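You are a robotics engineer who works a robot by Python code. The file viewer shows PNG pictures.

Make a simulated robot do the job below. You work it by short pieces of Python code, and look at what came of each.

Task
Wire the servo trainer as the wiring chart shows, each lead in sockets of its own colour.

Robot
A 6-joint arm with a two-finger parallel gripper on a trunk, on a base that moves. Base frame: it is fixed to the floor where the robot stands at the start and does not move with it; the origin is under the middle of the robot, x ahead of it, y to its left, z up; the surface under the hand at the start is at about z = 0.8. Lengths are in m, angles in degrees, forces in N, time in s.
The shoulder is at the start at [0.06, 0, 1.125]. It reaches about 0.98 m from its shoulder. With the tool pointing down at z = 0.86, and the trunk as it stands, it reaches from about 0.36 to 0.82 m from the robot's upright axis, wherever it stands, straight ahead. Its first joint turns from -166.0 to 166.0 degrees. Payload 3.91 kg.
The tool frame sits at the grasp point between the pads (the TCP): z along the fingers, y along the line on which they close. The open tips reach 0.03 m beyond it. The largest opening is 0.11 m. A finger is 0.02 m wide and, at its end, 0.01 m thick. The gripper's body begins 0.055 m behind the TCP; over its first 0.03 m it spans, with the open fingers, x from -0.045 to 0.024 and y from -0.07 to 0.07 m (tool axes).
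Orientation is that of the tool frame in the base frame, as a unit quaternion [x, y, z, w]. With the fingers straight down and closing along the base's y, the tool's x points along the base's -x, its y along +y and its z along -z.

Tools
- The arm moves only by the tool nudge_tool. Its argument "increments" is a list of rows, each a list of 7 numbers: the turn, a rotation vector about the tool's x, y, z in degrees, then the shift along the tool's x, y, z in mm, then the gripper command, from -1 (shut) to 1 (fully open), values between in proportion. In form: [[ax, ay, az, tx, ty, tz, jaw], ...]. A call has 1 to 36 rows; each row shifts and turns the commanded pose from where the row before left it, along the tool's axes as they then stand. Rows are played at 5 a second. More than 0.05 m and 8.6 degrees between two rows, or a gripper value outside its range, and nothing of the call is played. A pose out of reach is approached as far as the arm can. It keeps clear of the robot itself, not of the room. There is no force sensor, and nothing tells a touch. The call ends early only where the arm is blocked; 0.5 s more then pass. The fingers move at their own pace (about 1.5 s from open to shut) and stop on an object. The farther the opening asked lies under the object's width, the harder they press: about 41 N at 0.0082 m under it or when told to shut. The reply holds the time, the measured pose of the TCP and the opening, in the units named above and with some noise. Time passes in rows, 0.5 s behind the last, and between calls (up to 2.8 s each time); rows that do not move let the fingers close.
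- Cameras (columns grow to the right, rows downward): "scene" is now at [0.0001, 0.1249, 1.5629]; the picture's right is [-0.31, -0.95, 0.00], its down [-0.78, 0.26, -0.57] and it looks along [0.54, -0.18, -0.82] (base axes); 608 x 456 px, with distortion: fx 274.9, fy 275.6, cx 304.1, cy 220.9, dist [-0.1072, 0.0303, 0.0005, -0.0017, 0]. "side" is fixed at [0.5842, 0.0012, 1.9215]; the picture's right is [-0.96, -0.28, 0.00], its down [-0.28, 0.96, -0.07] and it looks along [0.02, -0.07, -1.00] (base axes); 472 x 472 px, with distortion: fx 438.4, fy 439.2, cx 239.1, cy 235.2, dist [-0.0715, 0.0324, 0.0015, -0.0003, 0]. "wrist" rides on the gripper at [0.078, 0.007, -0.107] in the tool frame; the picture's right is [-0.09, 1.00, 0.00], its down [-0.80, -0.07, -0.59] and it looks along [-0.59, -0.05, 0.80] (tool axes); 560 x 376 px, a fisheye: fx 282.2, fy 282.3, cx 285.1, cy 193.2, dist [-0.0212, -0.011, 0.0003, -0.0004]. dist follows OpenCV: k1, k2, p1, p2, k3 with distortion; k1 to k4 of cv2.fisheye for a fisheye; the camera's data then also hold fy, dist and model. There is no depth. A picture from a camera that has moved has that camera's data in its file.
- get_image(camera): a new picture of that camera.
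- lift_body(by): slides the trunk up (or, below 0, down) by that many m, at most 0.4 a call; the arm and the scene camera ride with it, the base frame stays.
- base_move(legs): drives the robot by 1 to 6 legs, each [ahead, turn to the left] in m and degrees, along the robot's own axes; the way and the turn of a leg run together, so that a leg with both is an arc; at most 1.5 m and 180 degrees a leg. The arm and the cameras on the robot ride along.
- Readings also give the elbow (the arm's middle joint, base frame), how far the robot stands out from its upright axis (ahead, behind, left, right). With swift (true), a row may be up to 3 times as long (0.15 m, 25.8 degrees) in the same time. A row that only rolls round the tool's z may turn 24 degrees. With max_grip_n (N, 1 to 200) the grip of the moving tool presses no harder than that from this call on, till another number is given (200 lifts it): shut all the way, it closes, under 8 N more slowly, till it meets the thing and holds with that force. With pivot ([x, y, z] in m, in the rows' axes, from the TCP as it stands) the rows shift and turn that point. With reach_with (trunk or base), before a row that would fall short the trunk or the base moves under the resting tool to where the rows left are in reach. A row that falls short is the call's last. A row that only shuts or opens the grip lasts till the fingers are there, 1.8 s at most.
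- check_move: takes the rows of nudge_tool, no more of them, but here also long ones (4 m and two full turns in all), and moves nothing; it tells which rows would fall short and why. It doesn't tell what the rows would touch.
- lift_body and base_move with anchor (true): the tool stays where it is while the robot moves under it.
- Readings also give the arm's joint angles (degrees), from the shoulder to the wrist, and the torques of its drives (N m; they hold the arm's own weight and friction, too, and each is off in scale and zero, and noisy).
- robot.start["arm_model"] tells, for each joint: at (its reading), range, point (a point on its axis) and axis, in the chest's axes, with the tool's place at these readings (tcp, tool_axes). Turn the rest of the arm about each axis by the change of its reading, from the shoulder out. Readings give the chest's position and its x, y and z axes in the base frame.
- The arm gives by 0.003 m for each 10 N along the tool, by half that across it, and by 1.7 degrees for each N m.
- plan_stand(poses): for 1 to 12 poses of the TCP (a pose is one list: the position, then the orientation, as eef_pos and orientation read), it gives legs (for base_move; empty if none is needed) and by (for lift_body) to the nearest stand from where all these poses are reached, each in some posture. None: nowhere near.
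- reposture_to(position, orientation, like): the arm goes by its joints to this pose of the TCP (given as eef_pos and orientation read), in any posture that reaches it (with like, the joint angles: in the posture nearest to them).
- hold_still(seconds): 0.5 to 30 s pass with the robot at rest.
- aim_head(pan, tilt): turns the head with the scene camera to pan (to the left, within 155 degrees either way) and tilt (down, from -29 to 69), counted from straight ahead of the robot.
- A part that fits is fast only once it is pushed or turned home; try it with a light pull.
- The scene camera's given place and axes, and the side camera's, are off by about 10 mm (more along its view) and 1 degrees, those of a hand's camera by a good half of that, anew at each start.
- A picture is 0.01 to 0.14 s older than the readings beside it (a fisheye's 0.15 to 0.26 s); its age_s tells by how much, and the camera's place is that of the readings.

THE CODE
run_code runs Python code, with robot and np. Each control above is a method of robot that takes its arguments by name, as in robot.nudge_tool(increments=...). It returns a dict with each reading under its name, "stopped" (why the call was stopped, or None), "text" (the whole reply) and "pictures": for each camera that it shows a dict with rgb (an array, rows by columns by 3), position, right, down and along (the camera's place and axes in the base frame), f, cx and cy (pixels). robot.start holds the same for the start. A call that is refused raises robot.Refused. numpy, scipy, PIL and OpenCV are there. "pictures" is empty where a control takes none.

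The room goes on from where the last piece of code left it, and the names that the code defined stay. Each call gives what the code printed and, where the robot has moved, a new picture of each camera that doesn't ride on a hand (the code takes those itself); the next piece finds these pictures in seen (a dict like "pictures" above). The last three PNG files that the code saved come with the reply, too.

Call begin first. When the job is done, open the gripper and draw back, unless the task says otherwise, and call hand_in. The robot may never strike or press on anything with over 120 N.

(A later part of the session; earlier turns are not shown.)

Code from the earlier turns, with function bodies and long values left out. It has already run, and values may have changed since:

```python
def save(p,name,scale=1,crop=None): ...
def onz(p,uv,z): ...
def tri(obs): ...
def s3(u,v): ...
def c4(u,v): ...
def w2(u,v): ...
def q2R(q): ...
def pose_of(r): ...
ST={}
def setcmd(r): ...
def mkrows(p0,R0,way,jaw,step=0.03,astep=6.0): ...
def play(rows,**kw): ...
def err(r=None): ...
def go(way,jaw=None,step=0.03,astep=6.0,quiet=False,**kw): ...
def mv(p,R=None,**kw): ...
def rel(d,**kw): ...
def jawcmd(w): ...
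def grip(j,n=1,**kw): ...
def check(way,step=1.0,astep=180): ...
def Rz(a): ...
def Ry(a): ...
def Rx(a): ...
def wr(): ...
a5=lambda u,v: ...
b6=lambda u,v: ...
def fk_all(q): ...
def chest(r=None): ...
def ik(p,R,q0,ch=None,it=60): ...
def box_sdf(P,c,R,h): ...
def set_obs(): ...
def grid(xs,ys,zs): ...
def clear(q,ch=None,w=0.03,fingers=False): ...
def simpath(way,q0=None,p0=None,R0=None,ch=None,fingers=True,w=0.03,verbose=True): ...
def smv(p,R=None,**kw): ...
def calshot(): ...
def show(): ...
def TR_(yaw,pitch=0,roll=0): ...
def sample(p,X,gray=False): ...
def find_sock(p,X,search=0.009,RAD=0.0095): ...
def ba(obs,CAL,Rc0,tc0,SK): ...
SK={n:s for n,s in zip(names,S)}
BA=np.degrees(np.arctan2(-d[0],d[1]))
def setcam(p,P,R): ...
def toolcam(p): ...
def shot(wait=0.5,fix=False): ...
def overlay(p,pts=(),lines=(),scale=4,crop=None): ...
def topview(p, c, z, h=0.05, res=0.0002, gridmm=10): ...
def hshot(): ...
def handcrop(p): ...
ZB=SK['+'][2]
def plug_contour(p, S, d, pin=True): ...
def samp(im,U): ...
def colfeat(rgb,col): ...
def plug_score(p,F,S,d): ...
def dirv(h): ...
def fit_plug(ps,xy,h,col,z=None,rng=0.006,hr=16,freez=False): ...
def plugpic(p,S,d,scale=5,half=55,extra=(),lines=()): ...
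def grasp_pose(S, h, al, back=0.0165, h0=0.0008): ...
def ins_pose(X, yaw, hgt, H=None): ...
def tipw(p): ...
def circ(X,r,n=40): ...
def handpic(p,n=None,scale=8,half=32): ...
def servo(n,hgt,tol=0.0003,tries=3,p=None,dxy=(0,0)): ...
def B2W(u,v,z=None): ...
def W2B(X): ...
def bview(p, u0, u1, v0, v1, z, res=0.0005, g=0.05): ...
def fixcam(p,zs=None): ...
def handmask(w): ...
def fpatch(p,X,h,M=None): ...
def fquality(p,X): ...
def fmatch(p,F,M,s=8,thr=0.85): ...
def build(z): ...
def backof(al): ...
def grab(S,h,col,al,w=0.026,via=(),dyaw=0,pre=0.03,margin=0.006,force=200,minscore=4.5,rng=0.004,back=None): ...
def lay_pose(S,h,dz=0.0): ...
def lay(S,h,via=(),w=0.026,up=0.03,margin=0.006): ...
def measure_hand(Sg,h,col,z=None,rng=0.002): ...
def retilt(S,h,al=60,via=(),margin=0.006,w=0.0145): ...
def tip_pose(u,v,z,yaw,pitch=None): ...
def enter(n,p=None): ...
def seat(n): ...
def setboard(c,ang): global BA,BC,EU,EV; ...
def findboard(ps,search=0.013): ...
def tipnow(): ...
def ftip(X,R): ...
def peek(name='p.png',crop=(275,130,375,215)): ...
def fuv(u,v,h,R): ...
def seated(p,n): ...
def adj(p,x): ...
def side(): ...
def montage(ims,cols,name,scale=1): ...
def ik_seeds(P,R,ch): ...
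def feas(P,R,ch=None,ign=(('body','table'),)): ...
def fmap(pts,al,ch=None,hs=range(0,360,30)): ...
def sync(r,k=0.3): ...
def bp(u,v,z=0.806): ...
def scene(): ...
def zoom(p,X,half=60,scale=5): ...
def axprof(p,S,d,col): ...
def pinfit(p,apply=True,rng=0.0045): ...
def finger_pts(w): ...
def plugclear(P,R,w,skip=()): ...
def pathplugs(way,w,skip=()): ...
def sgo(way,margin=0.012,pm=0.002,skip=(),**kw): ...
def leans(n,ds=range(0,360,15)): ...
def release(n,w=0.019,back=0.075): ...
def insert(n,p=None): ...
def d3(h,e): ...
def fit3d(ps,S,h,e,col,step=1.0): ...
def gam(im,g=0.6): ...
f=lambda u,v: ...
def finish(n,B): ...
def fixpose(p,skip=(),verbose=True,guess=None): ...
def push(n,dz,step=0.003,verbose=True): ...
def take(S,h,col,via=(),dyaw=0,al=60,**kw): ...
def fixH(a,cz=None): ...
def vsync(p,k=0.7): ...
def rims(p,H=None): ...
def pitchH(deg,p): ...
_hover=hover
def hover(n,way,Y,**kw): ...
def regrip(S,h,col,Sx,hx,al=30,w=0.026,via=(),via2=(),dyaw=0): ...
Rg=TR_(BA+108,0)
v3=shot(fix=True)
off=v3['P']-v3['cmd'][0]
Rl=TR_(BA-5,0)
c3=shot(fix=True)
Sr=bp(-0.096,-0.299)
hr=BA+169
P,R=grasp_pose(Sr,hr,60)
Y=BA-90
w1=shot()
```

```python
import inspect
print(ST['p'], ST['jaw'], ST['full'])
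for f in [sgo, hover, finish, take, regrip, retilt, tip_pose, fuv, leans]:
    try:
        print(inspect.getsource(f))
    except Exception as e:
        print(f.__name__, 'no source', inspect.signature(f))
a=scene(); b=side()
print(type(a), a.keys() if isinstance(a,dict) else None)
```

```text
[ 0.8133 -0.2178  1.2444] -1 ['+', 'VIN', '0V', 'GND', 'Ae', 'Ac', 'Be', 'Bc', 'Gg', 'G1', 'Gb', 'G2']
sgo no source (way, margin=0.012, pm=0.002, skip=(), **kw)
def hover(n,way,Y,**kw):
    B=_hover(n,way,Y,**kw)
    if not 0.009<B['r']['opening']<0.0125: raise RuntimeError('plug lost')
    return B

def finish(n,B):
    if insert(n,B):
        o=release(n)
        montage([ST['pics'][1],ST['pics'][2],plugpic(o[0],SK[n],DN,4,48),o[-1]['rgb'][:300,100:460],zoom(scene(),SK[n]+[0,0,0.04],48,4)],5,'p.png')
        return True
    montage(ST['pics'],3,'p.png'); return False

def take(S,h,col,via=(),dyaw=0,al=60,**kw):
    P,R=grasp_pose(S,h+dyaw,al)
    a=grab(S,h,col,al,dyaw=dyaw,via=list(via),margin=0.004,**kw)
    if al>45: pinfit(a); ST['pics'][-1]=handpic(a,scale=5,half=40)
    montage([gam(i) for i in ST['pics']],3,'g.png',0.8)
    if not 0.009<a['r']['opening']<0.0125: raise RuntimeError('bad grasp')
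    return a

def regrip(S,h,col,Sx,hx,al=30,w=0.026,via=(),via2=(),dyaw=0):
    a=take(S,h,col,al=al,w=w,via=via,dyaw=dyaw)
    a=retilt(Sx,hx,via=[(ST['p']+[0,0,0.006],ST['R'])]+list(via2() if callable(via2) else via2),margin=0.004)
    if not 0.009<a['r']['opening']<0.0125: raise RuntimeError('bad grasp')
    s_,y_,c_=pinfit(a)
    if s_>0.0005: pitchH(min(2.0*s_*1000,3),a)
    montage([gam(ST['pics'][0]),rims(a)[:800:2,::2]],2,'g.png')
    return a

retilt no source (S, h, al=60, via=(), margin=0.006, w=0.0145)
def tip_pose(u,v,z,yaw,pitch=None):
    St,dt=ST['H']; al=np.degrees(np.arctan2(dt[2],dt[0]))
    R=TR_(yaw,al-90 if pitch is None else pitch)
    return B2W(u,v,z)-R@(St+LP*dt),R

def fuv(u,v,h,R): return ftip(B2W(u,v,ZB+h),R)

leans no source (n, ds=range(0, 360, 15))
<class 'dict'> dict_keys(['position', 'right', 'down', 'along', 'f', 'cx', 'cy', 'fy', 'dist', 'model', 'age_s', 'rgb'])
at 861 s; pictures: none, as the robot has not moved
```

```python
from PIL import Image
import cv2
Image.fromarray(cv2.resize(b['rgb'],None,fx=2.5,fy=2.5,interpolation=cv2.INTER_CUBIC)).save('s1.png')
Image.fromarray(cv2.resize(a['rgb'],None,fx=2.2,fy=2.2,interpolation=cv2.INTER_CUBIC)).save('s2.png')
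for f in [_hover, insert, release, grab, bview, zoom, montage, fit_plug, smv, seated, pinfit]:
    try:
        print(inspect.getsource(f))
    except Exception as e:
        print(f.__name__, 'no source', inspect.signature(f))
print(W2B(ST['p']), ST['H'])
```

```text
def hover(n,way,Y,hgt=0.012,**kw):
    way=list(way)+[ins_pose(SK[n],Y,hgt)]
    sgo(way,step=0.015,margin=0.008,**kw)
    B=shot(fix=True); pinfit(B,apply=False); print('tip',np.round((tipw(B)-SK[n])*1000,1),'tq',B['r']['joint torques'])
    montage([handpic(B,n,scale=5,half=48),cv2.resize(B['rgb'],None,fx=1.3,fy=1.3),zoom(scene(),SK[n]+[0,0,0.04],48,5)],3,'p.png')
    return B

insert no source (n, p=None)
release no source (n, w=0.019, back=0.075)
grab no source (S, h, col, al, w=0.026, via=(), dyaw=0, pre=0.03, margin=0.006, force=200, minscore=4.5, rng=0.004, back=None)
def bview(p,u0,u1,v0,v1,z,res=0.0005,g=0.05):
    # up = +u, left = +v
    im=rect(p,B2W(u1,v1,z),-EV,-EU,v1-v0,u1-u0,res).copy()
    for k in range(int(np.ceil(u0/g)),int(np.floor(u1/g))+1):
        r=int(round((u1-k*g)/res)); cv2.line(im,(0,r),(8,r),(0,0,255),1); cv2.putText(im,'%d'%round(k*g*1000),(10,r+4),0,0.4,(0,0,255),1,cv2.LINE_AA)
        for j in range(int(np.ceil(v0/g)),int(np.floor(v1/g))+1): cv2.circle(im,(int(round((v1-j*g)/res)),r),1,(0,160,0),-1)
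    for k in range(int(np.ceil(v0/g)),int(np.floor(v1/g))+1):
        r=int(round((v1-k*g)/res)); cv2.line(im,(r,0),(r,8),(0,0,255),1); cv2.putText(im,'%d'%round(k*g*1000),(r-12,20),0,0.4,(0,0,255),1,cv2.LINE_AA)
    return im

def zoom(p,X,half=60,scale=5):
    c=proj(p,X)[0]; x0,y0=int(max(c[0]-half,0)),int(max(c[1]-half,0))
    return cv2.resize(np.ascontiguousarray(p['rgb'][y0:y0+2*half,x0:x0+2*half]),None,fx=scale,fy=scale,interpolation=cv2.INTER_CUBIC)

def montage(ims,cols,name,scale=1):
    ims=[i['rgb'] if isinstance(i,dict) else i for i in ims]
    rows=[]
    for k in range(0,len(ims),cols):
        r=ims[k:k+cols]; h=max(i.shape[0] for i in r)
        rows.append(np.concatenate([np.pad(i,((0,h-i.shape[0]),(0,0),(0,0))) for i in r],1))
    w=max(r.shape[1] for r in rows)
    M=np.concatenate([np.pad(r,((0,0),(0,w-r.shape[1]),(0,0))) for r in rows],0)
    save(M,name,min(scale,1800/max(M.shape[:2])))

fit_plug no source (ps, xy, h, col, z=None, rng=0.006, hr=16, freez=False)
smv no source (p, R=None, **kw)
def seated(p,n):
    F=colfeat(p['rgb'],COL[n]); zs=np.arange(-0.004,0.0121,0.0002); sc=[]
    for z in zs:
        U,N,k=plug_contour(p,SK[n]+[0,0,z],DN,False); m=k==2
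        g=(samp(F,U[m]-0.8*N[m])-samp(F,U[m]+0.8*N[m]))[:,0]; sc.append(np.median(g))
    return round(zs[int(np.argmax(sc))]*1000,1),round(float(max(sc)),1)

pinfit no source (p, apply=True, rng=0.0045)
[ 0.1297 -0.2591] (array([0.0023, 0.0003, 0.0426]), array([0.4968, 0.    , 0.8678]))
at 861 s; pictures: s1.png, s2.png
```

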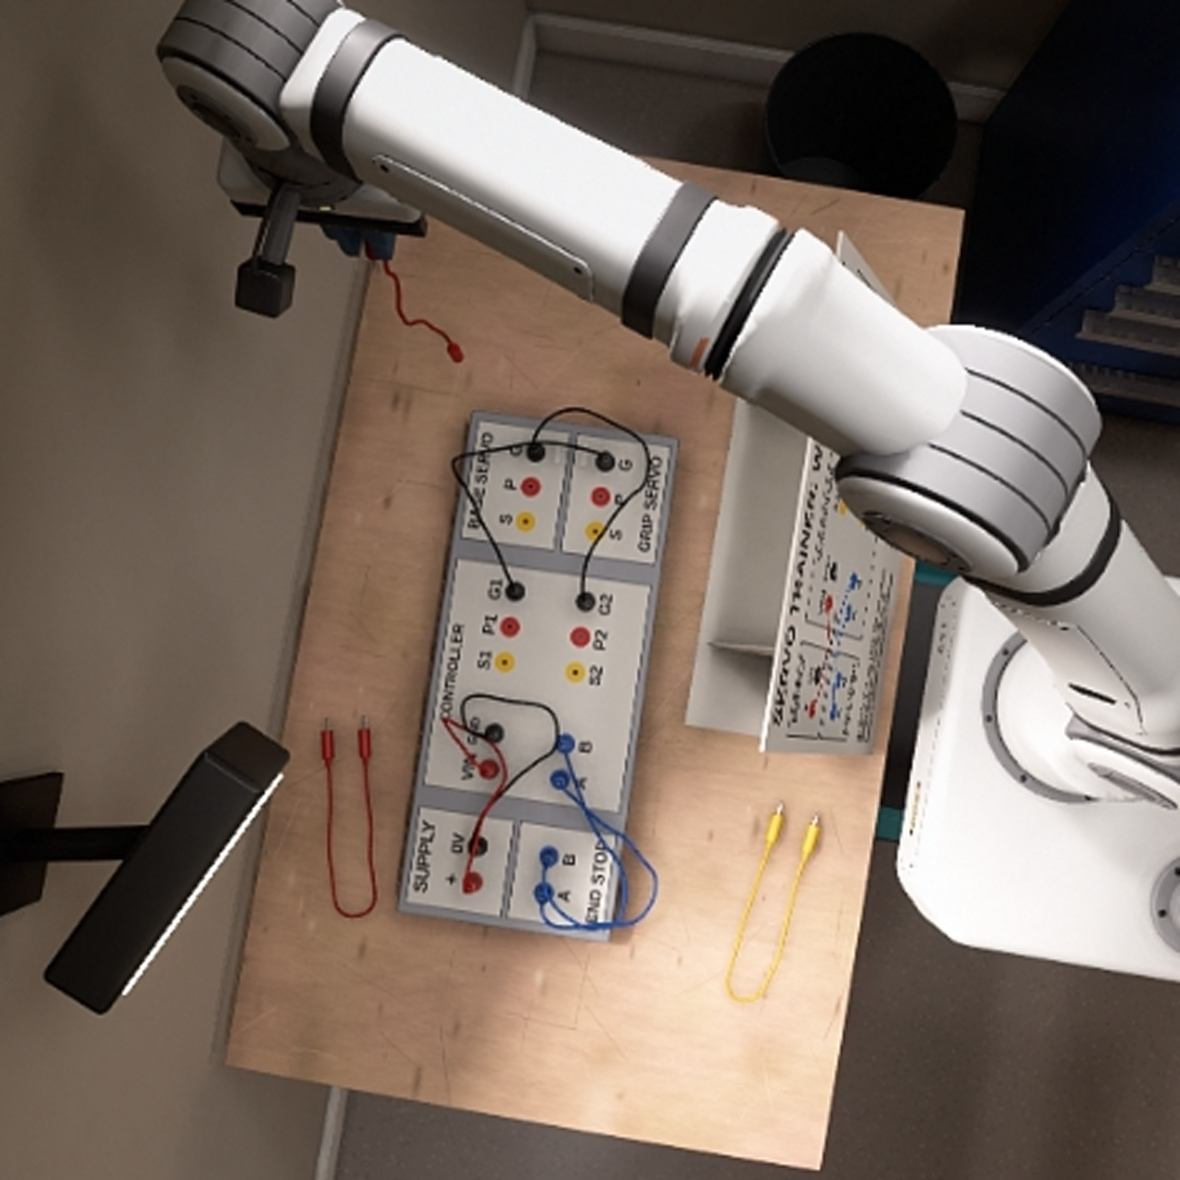

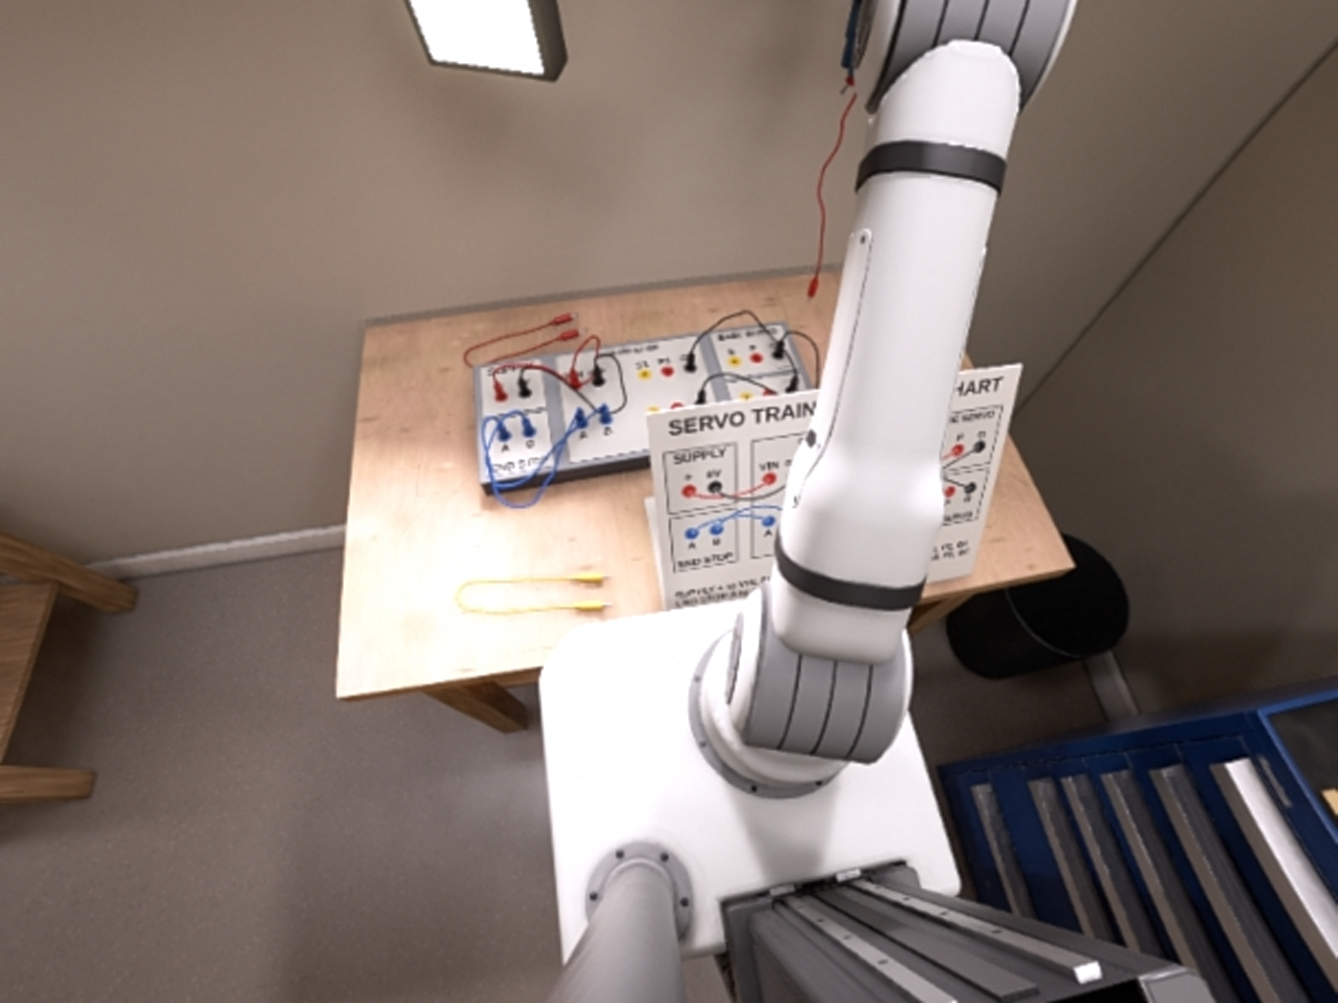

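```python
X=tri([(b,(182.8,141.2)),(a,(369.5,131))]); print(X, W2B(X[0] if isinstance(X,tuple) else X))
Y=BA-90
way=[tip_pose(0.13,-0.30,ZB+0.33,Y,0),tip_pose(0.125,-0.30,1.125,Y,0),tip_pose(0.10,-0.30,1.09,Y,0),tip_pose(0.05,-0.29,1.05,Y,0)]
sgo(way,step=0.012,margin=0.008)
a=scene(); b=side()
montage([bview(b,-0.15,0.25,-0.55,-0.1,0.806,res=0.0006),zoom(a,bp(0.08,-0.28,0.9),100,3)],2,'p.png')
```

```text
(array([ 0.8131, -0.2338,  0.861 ]), [array([-1.8,  3.6]), array([ 2.8, -0.1])]) [ 0.127  -0.2749]
at [ 0.7403 -0.2697  1.1047] err mm [ 0.  -0.4  0.2] deg [-0.09  0.07 -0.1 ] open 0.011 q [25.4, 32.1, 0.0, 84.8, -0.1, 63.2, 62.4]
at 866 s; pictures: scene, side, p.png
```

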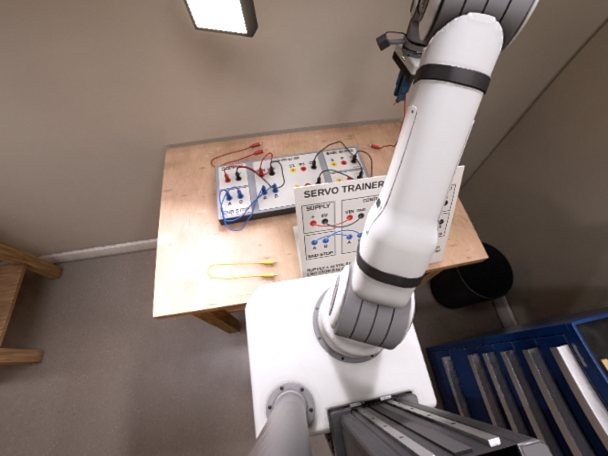

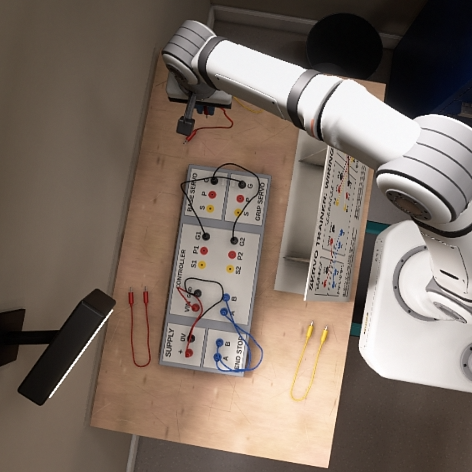

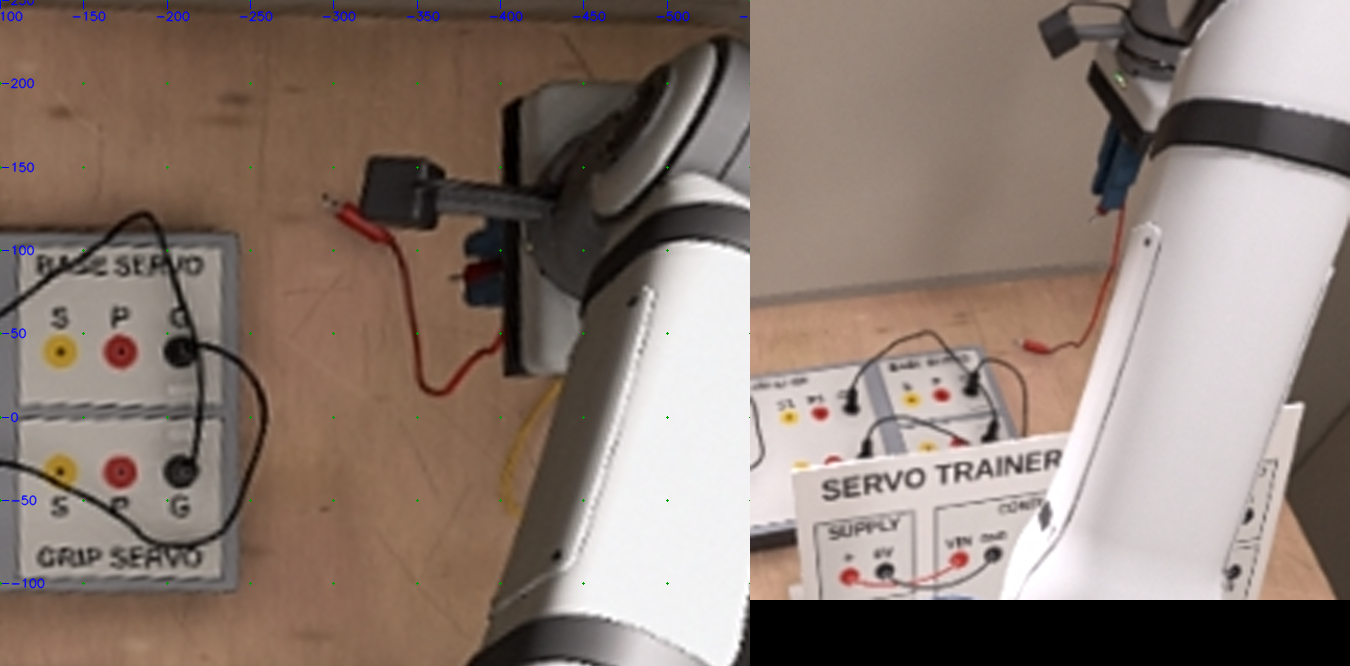

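```python
print(leans('Pg'))
way=[tip_pose(0.0,-0.275,1.02,Y,0),tip_pose(-0.025,-0.24,0.975,Y),ins_pose(SK['Pg'],Y,0.11),ins_pose(SK['Pg'],Y,0.075)]
sgo(way,step=0.012,margin=0.008)
w=shot(fix=True); a=scene(); b=side()
montage([bview(b,-0.15,0.25,-0.45,-0.0,0.806,res=0.0007),zoom(a,bp(0.0,-0.2,0.88),60,4),w['rgb']],3,'p.png')
```

```text
0 yaw -171 (0.065, 'cam', 'board') q [ -8.  63. 171.] (0.008, 'Gg')
15 yaw -156 (0.064, 'cam', 'board') q [-15.  61. 164.] (0.0084, 'Gg')
30 yaw -141 (0.064, 'cam', 'board') q [-22.  57. 157.] (0.0104, 'Gg')
45 yaw -126 (0.064, 'cam', 'board') q [-30.  51. 152.] (0.0146, 'Gg')
60 yaw -111 (0.064, 'cam', 'board') q [-39.  45. 148.] (0.0197, 'Gg')
75 yaw -96 (0.064, 'cam', 'board') q [-50.  39. 146.] (0.0231, 'Gg')
90 yaw -81 (0.064, 'cam', 'board') q [-65.  33. 147.] (0.0258, 'Gg')
105 yaw -66 (0.045, 'wrist', 'chart') q [-85.  28. 152.] (0.0231, 'Gg')
120 yaw -51 (0.017, 'wrist', 'chart') q [-109.   25.  161.] (0.0197, 'Gg')
135 yaw -36 (-0.004, 'wrist', 'chart') q [-136.   24.  170.] (0.0145, 'Gg')
195 yaw 24 (-0.025, 'wrist', 'chart') q [ 124.   24. -166.] (0.005, 'Gg')
210 yaw 39 (-0.018, 'wrist', 'chart') q [  98.   26. -157.] (0.001, 'Gg')
225 yaw 54 (-0.001, 'wrist', 'chart') q [  75.   30. -150.] (0.0, 'Gg')
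240 yaw 69 (0.023, 'wrist', 'chart') q [  58.   36. -146.] (0.0, 'Gg')
255 yaw 84 (0.053, 'wrist', 'chart') q [  45.   42. -147.] (0.0007, 'Gg')
270 yaw 99 (0.073, 'body', 'board') q [  35.   48. -150.] (0.0066, 'Gg')
285 yaw 114 (0.073, 'body', 'board') q [  26.   54. -154.] (0.0005, 'Gg')
300 yaw 129 (0.073, 'body', 'board') q [  19.   59. -160.] (0.0, 'Gg')
315 yaw 144 (0.069, 'cam', 'board') q [  12.   62. -167.] (0.0, 'Gg')
None
at [ 0.6342 -0.1352  0.9685] err mm [ 0.2 -0.8  1.9] deg [ 0.2   0.26 -0.12] open 0.011 q [0.9, 29.6, 0.0, 122.1, -51.6, 39.0, 130.9]
  fix 4 sockets 13 labels; dP [-0.78 -1.02  0.62] dR [ 0.12 -0.12  0.13] rms 0.08
at 871 s; pictures: scene, side, p.png
```

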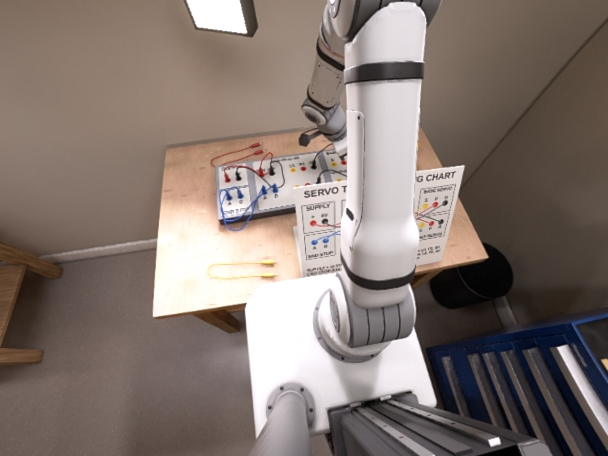

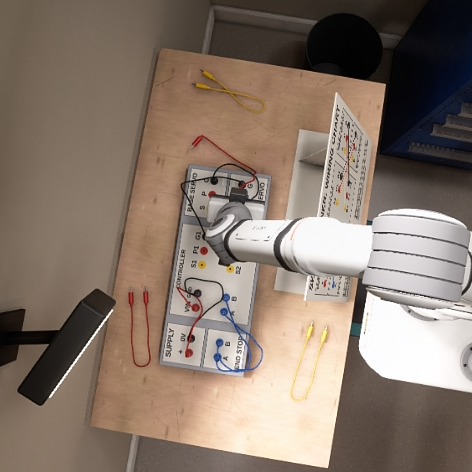

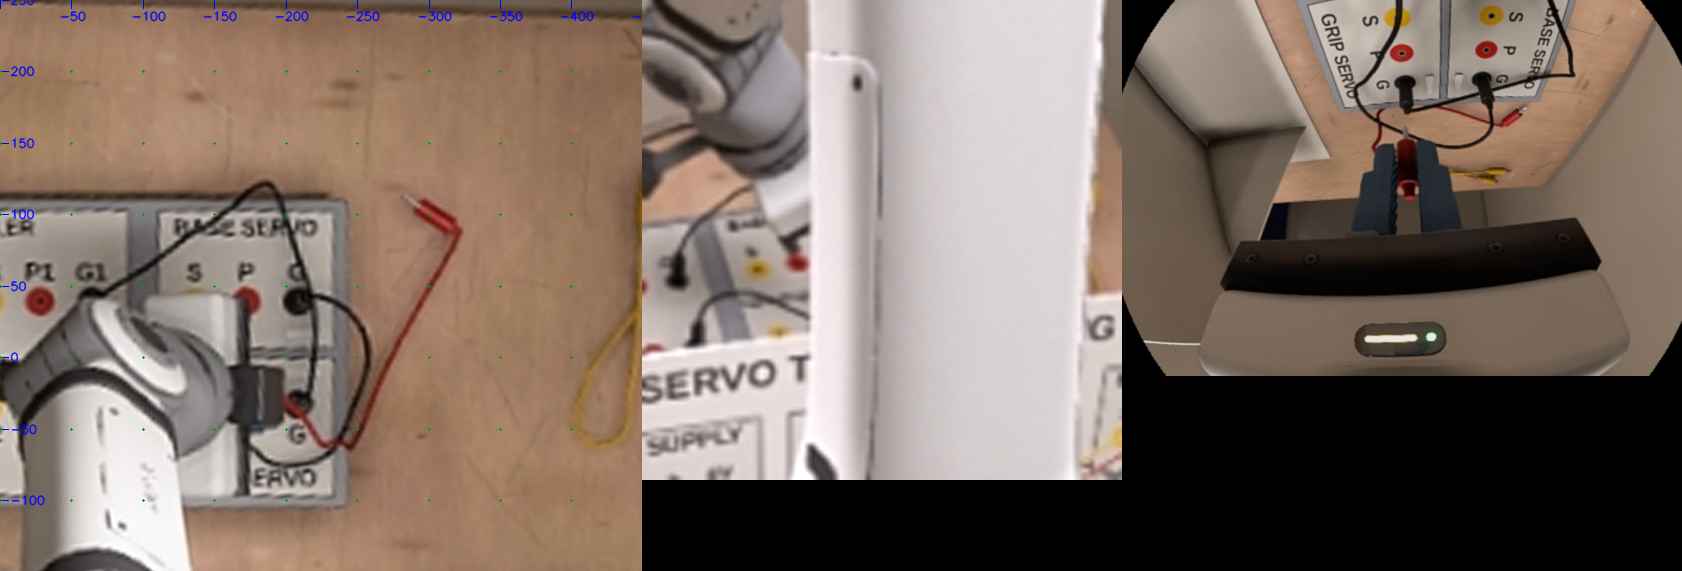

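```python
B1=hover('Pg',[ins_pose(SK['Pg'],Y,0.04)],Y)
```

```text
at [ 0.6327 -0.1338  0.9026] err mm [-1.3  0.6 -1. ] deg [ 0.21  0.1  -0.08] open 0.011 q [0.8, 38.1, 0.0, 121.7, -60.7, 34.5, 142.3]
  fix 4 sockets 20 labels; dP [ 0.17 -0.74 -0.43] dR [ 0.18 -0.02  0.11] rms 0.06
  pin: along -0.1 mm (contrast 41), across 0.05 (12)
tip [ 0.1 -0.5 11.4] tq [0.81, -19.32, -0.65, -4.02, -0.21, 0.59, -0.09]
at 873 s; pictures: scene, side, p.png
```

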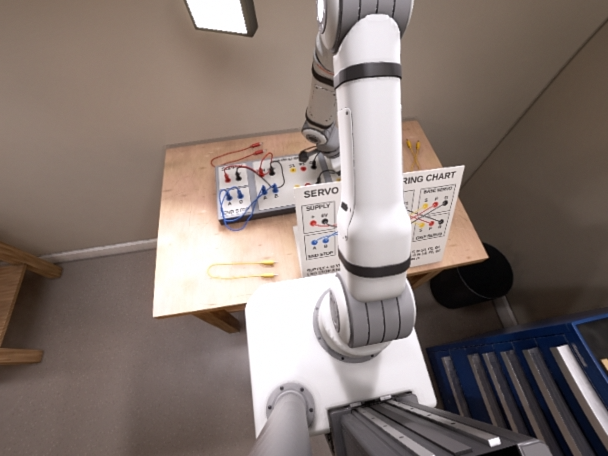

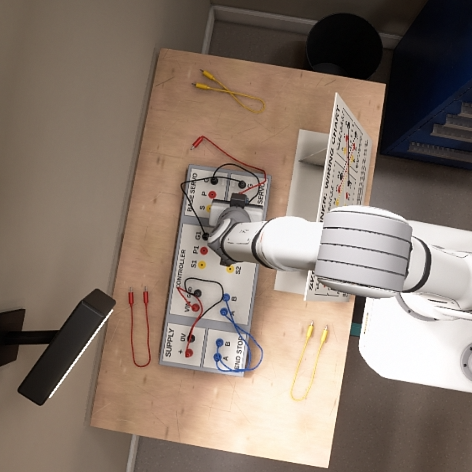

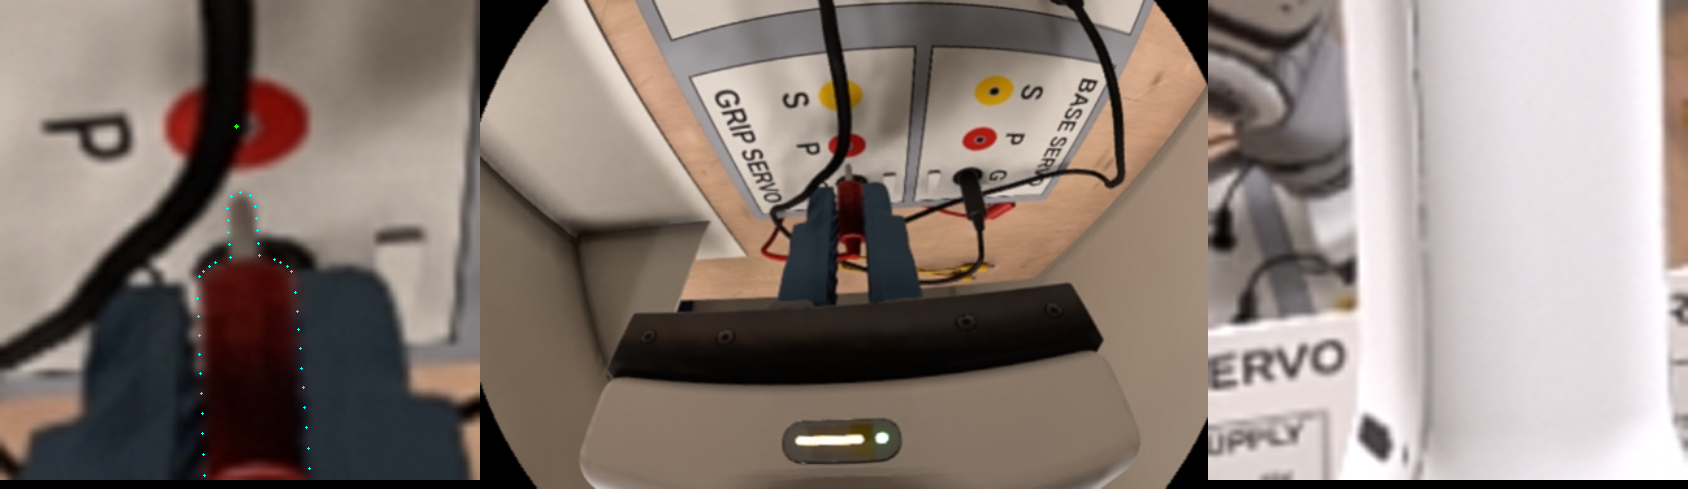

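```python
print(finish('Pg',B1))
```

```text
tip-socket mm [ 0.05 -0.48 11.39] lag [ 0.17 -0.74 -0.43]
  tip-socket mm [0.32 0.66 1.65] lag [ 0.51 -0.09 -0.77]
  tip-socket mm [ 0.3  -0.35  2.53] lag [ 0.81 -0.43 -0.25]
  push: tip [-0.02  0.37 -3.63] lag [0.5 0.2 0.6] 19 tq2 -18.41
  push: tip [-0.06  0.37 -8.08] lag [0.2 0.3 2.2] 20 tq2 -16.37
  push: tip [ -0.06   0.4  -13.64] lag [0.1 0.5 2.5] 19 tq2 -15.36
  push: tip [ -0.06   0.38 -13.67] lag [0.1 0.6 4.5] 19 tq2 -14.12
  push: tip [ -0.03   0.34 -13.73] lag [0.1 0.8 6.3] 18 tq2 -12.18
seated Pg
opening 0.0192
  back: lag [-0.5 -0.7  0.5] 21 tq [  0.65 -19.02  -4.05  -0.22   0.57]
  back: lag [ 0.2 -0.7  0.2] 20 tq [  0.37 -18.41  -4.44  -0.19   0.58]
  back: lag [-0.8 -0.3 -0.5] 20 tq [  0.8  -18.42  -4.44  -0.24   0.53]
  back: lag [-0.5 -0.2 -0.7] 20 tq [  0.89 -17.81  -4.87  -0.29   0.52]
True
at 888 s; pictures: scene, side, p.png
```

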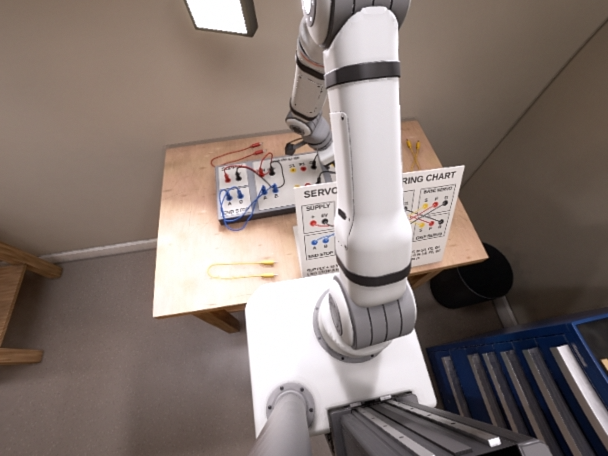

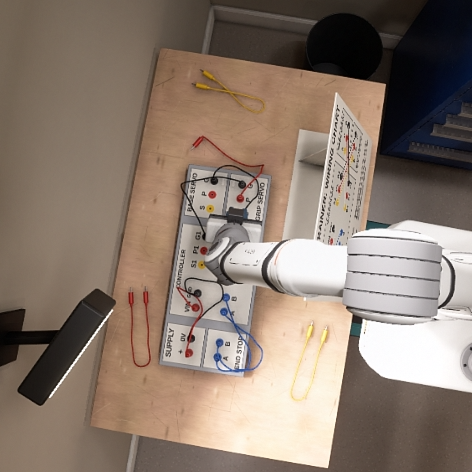

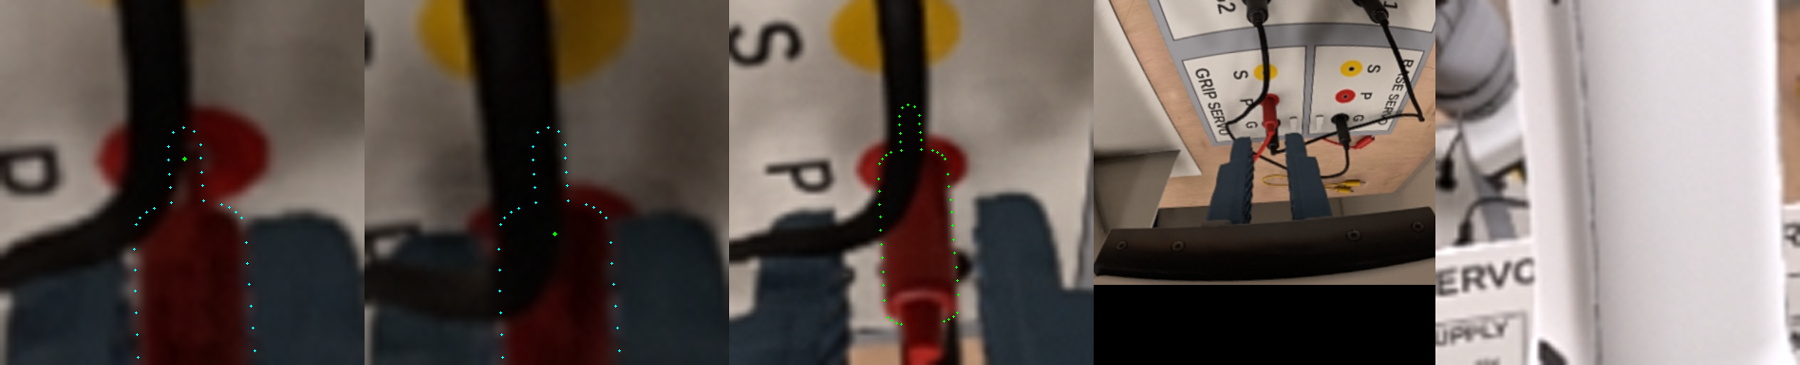

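```python
sgo([(ST['p']+[0,0,0.06],ST['R'])],step=0.015,margin=0.008)
b=side(); a=scene()
r=fit_plug(b,bp(0.106,-0.296)[:2],BA+55,'r',z=0.806,rng=0.01,hr=20); print(r)
S,h=r[0],r[1]
print(W2B(S),h-BA)
for al in (60,):
    P,R=grasp_pose(S,h,al); print(al,feas(P,R))
montage([bview(b,-0.15,0.25,-0.45,-0.0,0.806,res=0.0005),plugpic(b,S,dirv(h),10,25)],2,'p.png')
```

```text
at [ 0.6278 -0.0965  1.0026] err mm [-0.1  1.2  0.2] deg [-0.05 -0.18 -0.08] open 0.0192 q [-4.2, 25.3, 0.0, 121.7, -45.6, 43.9, 128.5]
  plug shoulder [ 0.7926 -0.2531  0.806 ] heading 65.0 score 11.9
(array([ 0.7926, -0.2531,  0.806 ]), np.float64(64.96295269299861))
[ 0.1039 -0.2909] 56.352762568374125
60 ((0.047, 'fore', 'chart'), array([41.7983, 72.9206,  0.    , 71.6545, 63.8514, 71.5797, 36.906 ]))
at 889 s; pictures: scene, side, p.png
```

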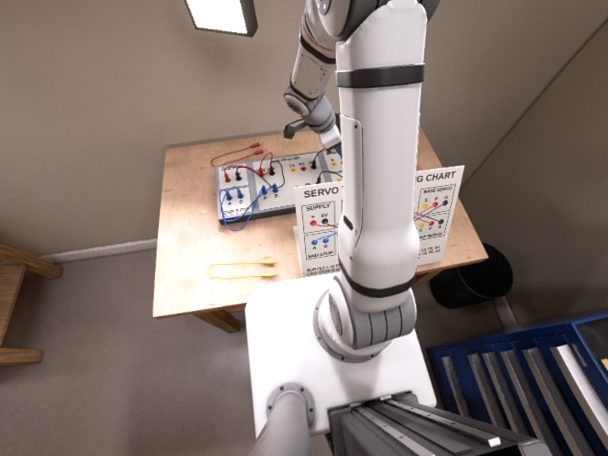

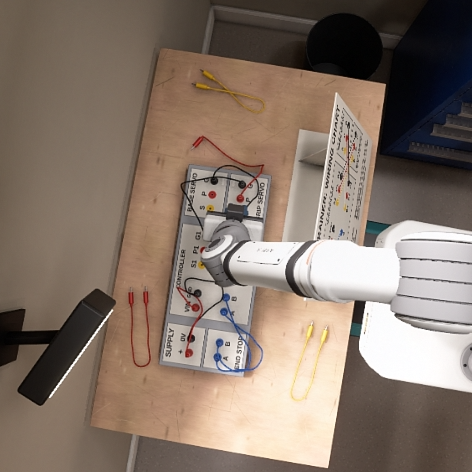

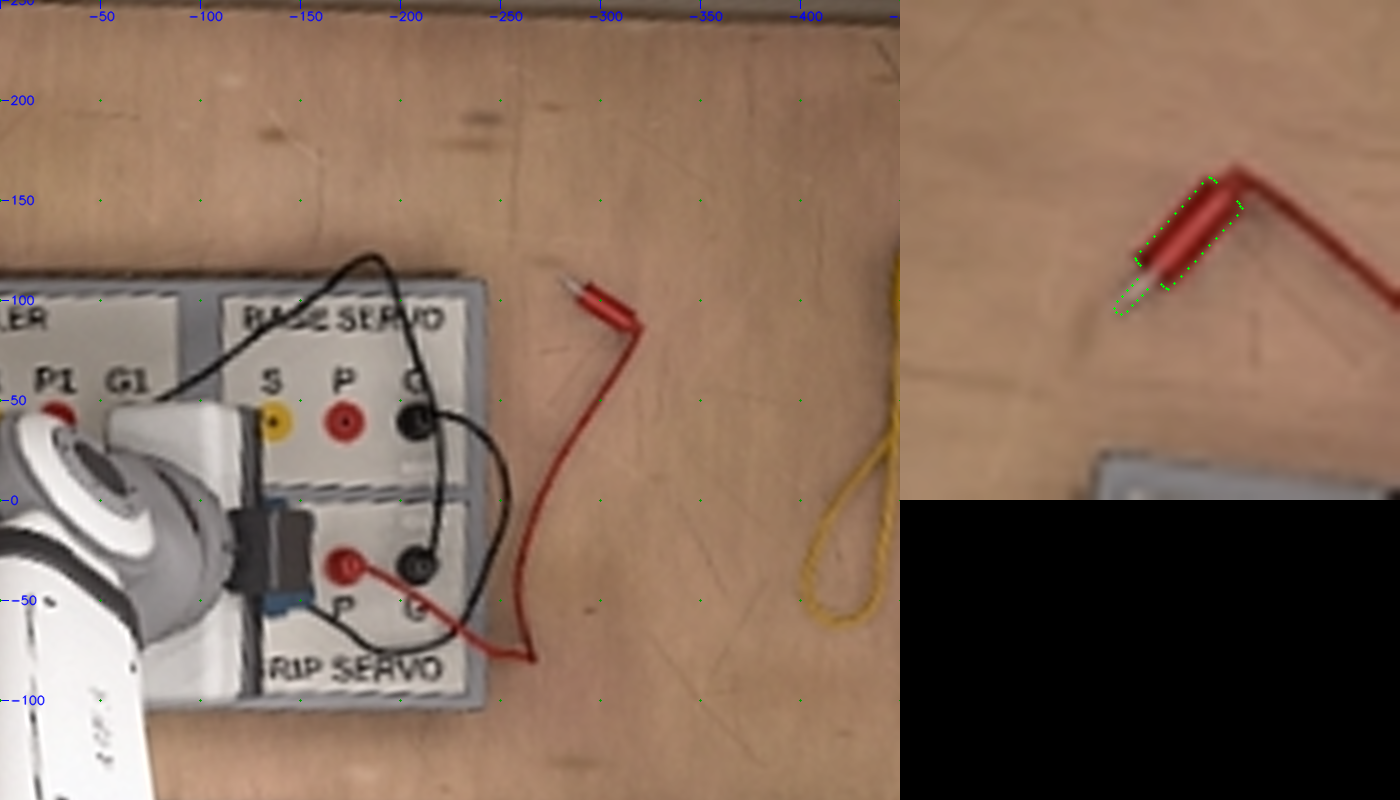

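```python
P,R=grasp_pose(S,h,60)
via=[fuv(0.03,-0.2,0.17,TR_(Y,0)),fuv(0.09,-0.30,0.11,TR_(h+180,30))]
a=take(S,h,'r',via=via)
```

```text
fix 1 sockets 14 labels; dP [-0.78  0.48 -0.44] dR [-0.05  0.14 -0.15] rms 0.06
  plug shoulder [ 0.7923 -0.2551  0.806 ] heading 65.0 score 10.0
  plug shoulder [ 0.7921 -0.2551  0.806 ] heading 64.2 score 9.1
opening 0.0108
  fix 1 sockets 11 labels; dP [ 0.67  0.7  -0.27] dR [-0.08  0.29  0.16] rms 0.08
  plug shoulder [ 0.7922 -0.255   0.806 ] heading 64.3 score 9.1
  in tool [ 0.0024 -0.0002  0.0424] [0.503  0.001  0.8643] corner z 0.8015 moved mm [0.1 0.1 0. ]
  pin: along 0.2 mm (contrast 31), across -0.25 (23)
at 897 s; pictures: scene, side, g.png
```

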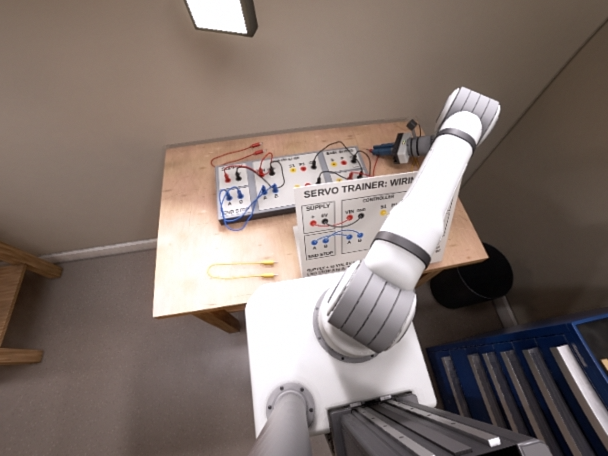

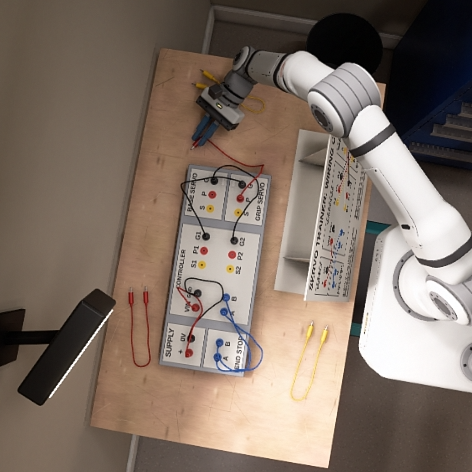

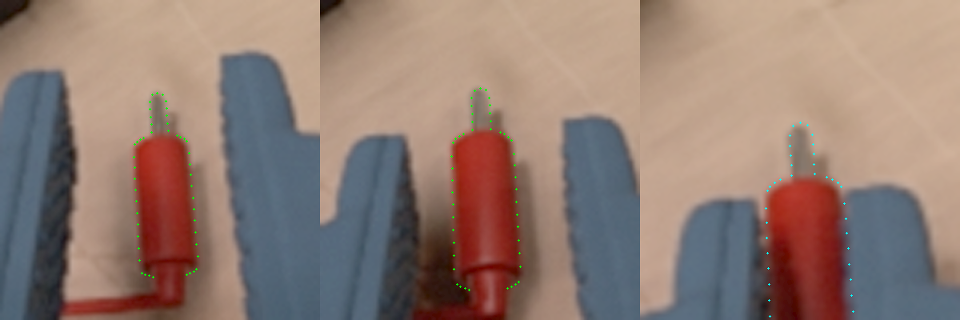

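```python
y0=h+180-360
way=[(ST['p']+[0,0,0.02],ST['R']),tip_pose(0.09,-0.28,ZB+0.06,y0,45),tip_pose(0.06,-0.26,ZB+0.13,(y0+Y)/2,15),tip_pose(0.05,-0.22,ZB+0.17,Y,-10),tip_pose(0.07,-0.15,ZB+0.16,Y)]
sgo(way,step=0.012,margin=0.004)
w=shot(fix=True); a=scene(); b=side()
montage([bview(b,-0.15,0.25,-0.45,-0.0,ZB,res=0.0007),zoom(a,bp(0.0,-0.2,0.88),60,4),w['rgb']],3,'p.png')
```

```text
at [ 0.7337 -0.0991  1.0524] err mm [-1.2  0.8  0.6] deg [ 0.05 -0.11 -0.01] open 0.0108 q [-2.0, 31.4, 0.0, 100.1, -38.0, 54.9, 113.9]
  fix 2 sockets 6 labels; dP [-0.6  -0.16  0.53] dR [-0.01 -0.29  0.15] rms 0.06
at 905 s; pictures: scene, side, p.png
```

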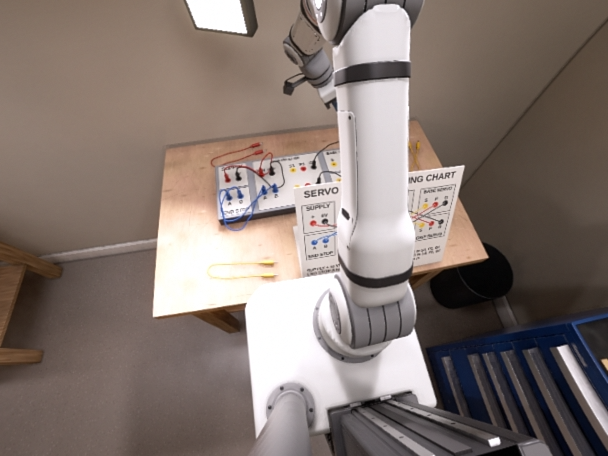

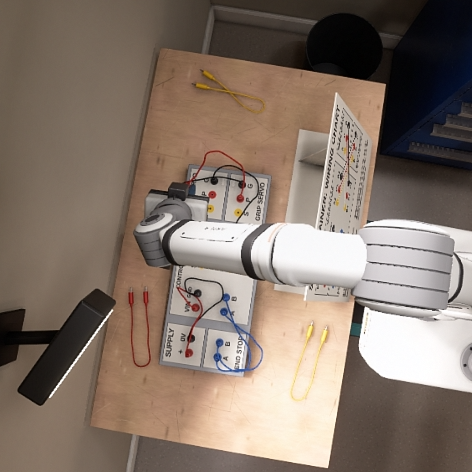

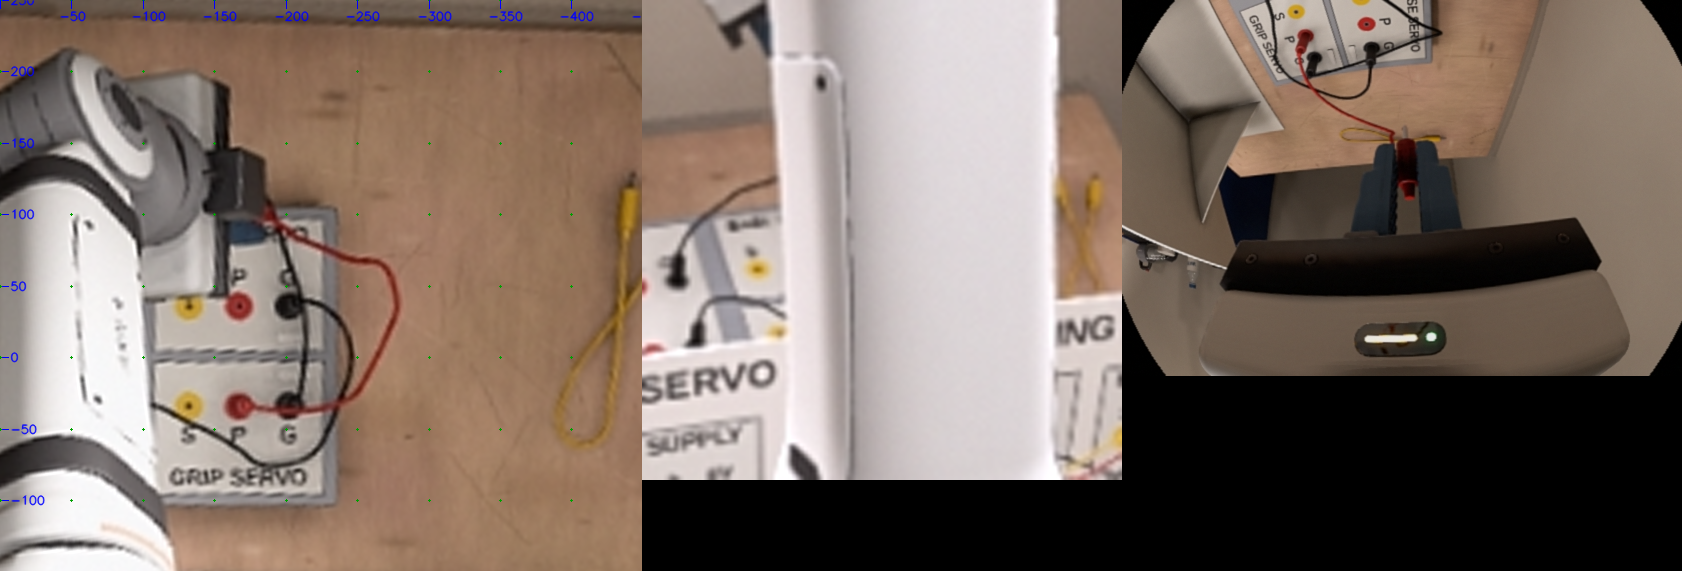

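```python
way=[tip_pose(0.09,-0.09,ZB+0.13,Y),tip_pose(0.075,-0.04,ZB+0.085,Y),ins_pose(SK['P1'],Y,0.05)]
B1=hover('P1',way,Y)
```

```text
sim ok True maxjump 2.7 q [-15.  44.   0. 106. -43.  46. 138.] [(-0.005, 'wrist', 'lamp', 1), (0.002, 'fore', 'lamp', 0), (0.012, 'flange', 'lamp', 0), (0.036, 'fing', 'board', 3)]
Traceback (most recent call last):
  File "code114", line 2, in <module>
    B1=hover('P1',way,Y)
  File "code90", line 4, in hover
    B=_hover(n,way,Y,**kw)
  File "code63", line 4, in hover
    sgo(way,step=0.015,margin=0.008,**kw)
    ~~~^^^^^^^^^^^^^^^^^^^^^^^^^^^^^^^^^^
RuntimeError: path refused True [(-0.005, 'wrist', 'lamp', 1), (0.002, 'fore', 'lamp', 0)] 2.7234469578240237
at 905 s; pictures: none, as the robot has not moved
```

```python
way=[tip_pose(0.06,-0.13,ZB+0.12,Y),tip_pose(0.05,-0.075,ZB+0.085,Y),tip_pose(0.04,-0.035,ZB+0.065,Y),ins_pose(SK['P1'],Y,0.04),ins_pose(SK['P1'],Y,0.012)]
simpath(way)
leans('P1',range(45,136,15))
```

```text
sim ok True maxjump 2.0 q [-15.  44.   0. 106. -43.  46. 138.] [(0.036, 'fing', 'board', 4), (0.036, 'wrist', 'lamp', 1), (0.046, 'fore', 'lamp', 1), (0.056, 'flange', 'lamp', 1)]
45 yaw -126 (0.056, 'fore', 'lamp') q [-20.  63. 156.] (0.0147, 'G1')
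60 yaw -111 (0.064, 'cam', 'board') q [-27.  58. 149.] (0.0199, 'G1')
75 yaw -96 (0.064, 'cam', 'board') q [-35.  51. 144.] (0.0233, 'G1')
90 yaw -81 (0.064, 'cam', 'board') q [-45.  44. 141.] (0.026, 'G1')
105 yaw -66 (0.064, 'cam', 'board') q [-57.  37. 139.] (0.0233, 'G1')
120 yaw -51 (0.064, 'cam', 'board') q [-73.  30. 141.] (0.0199, 'G1')
135 yaw -36 (0.058, 'wrist', 'chart') q [-95.  25. 147.] (0.0147, 'G1')
at 905 s; pictures: none, as the robot has not moved
```

```python
B1=hover('P1',way[:-1],Y)
```

```text
at [0.6816 0.0141 0.9041] err mm [-0.5 -0.4  0.3] deg [-0.04 -0.08 -0.19] open 0.0108 q [-15.4, 44.3, 0.0, 106.1, -43.2, 45.9, 138.2]
  fix 5 sockets 15 labels; dP [-0.74 -0.07 -0.62] dR [ 0.01 -0.29  0.23] rms 0.11
  pin: along -0.1 mm (contrast 52), across 0.30 (12)
tip [-0.5 -0.1 11.4] tq [0.57, -21.78, -0.65, -5.36, -0.26, 0.54, -0.1]
at 909 s; pictures: scene, side, p.png
```

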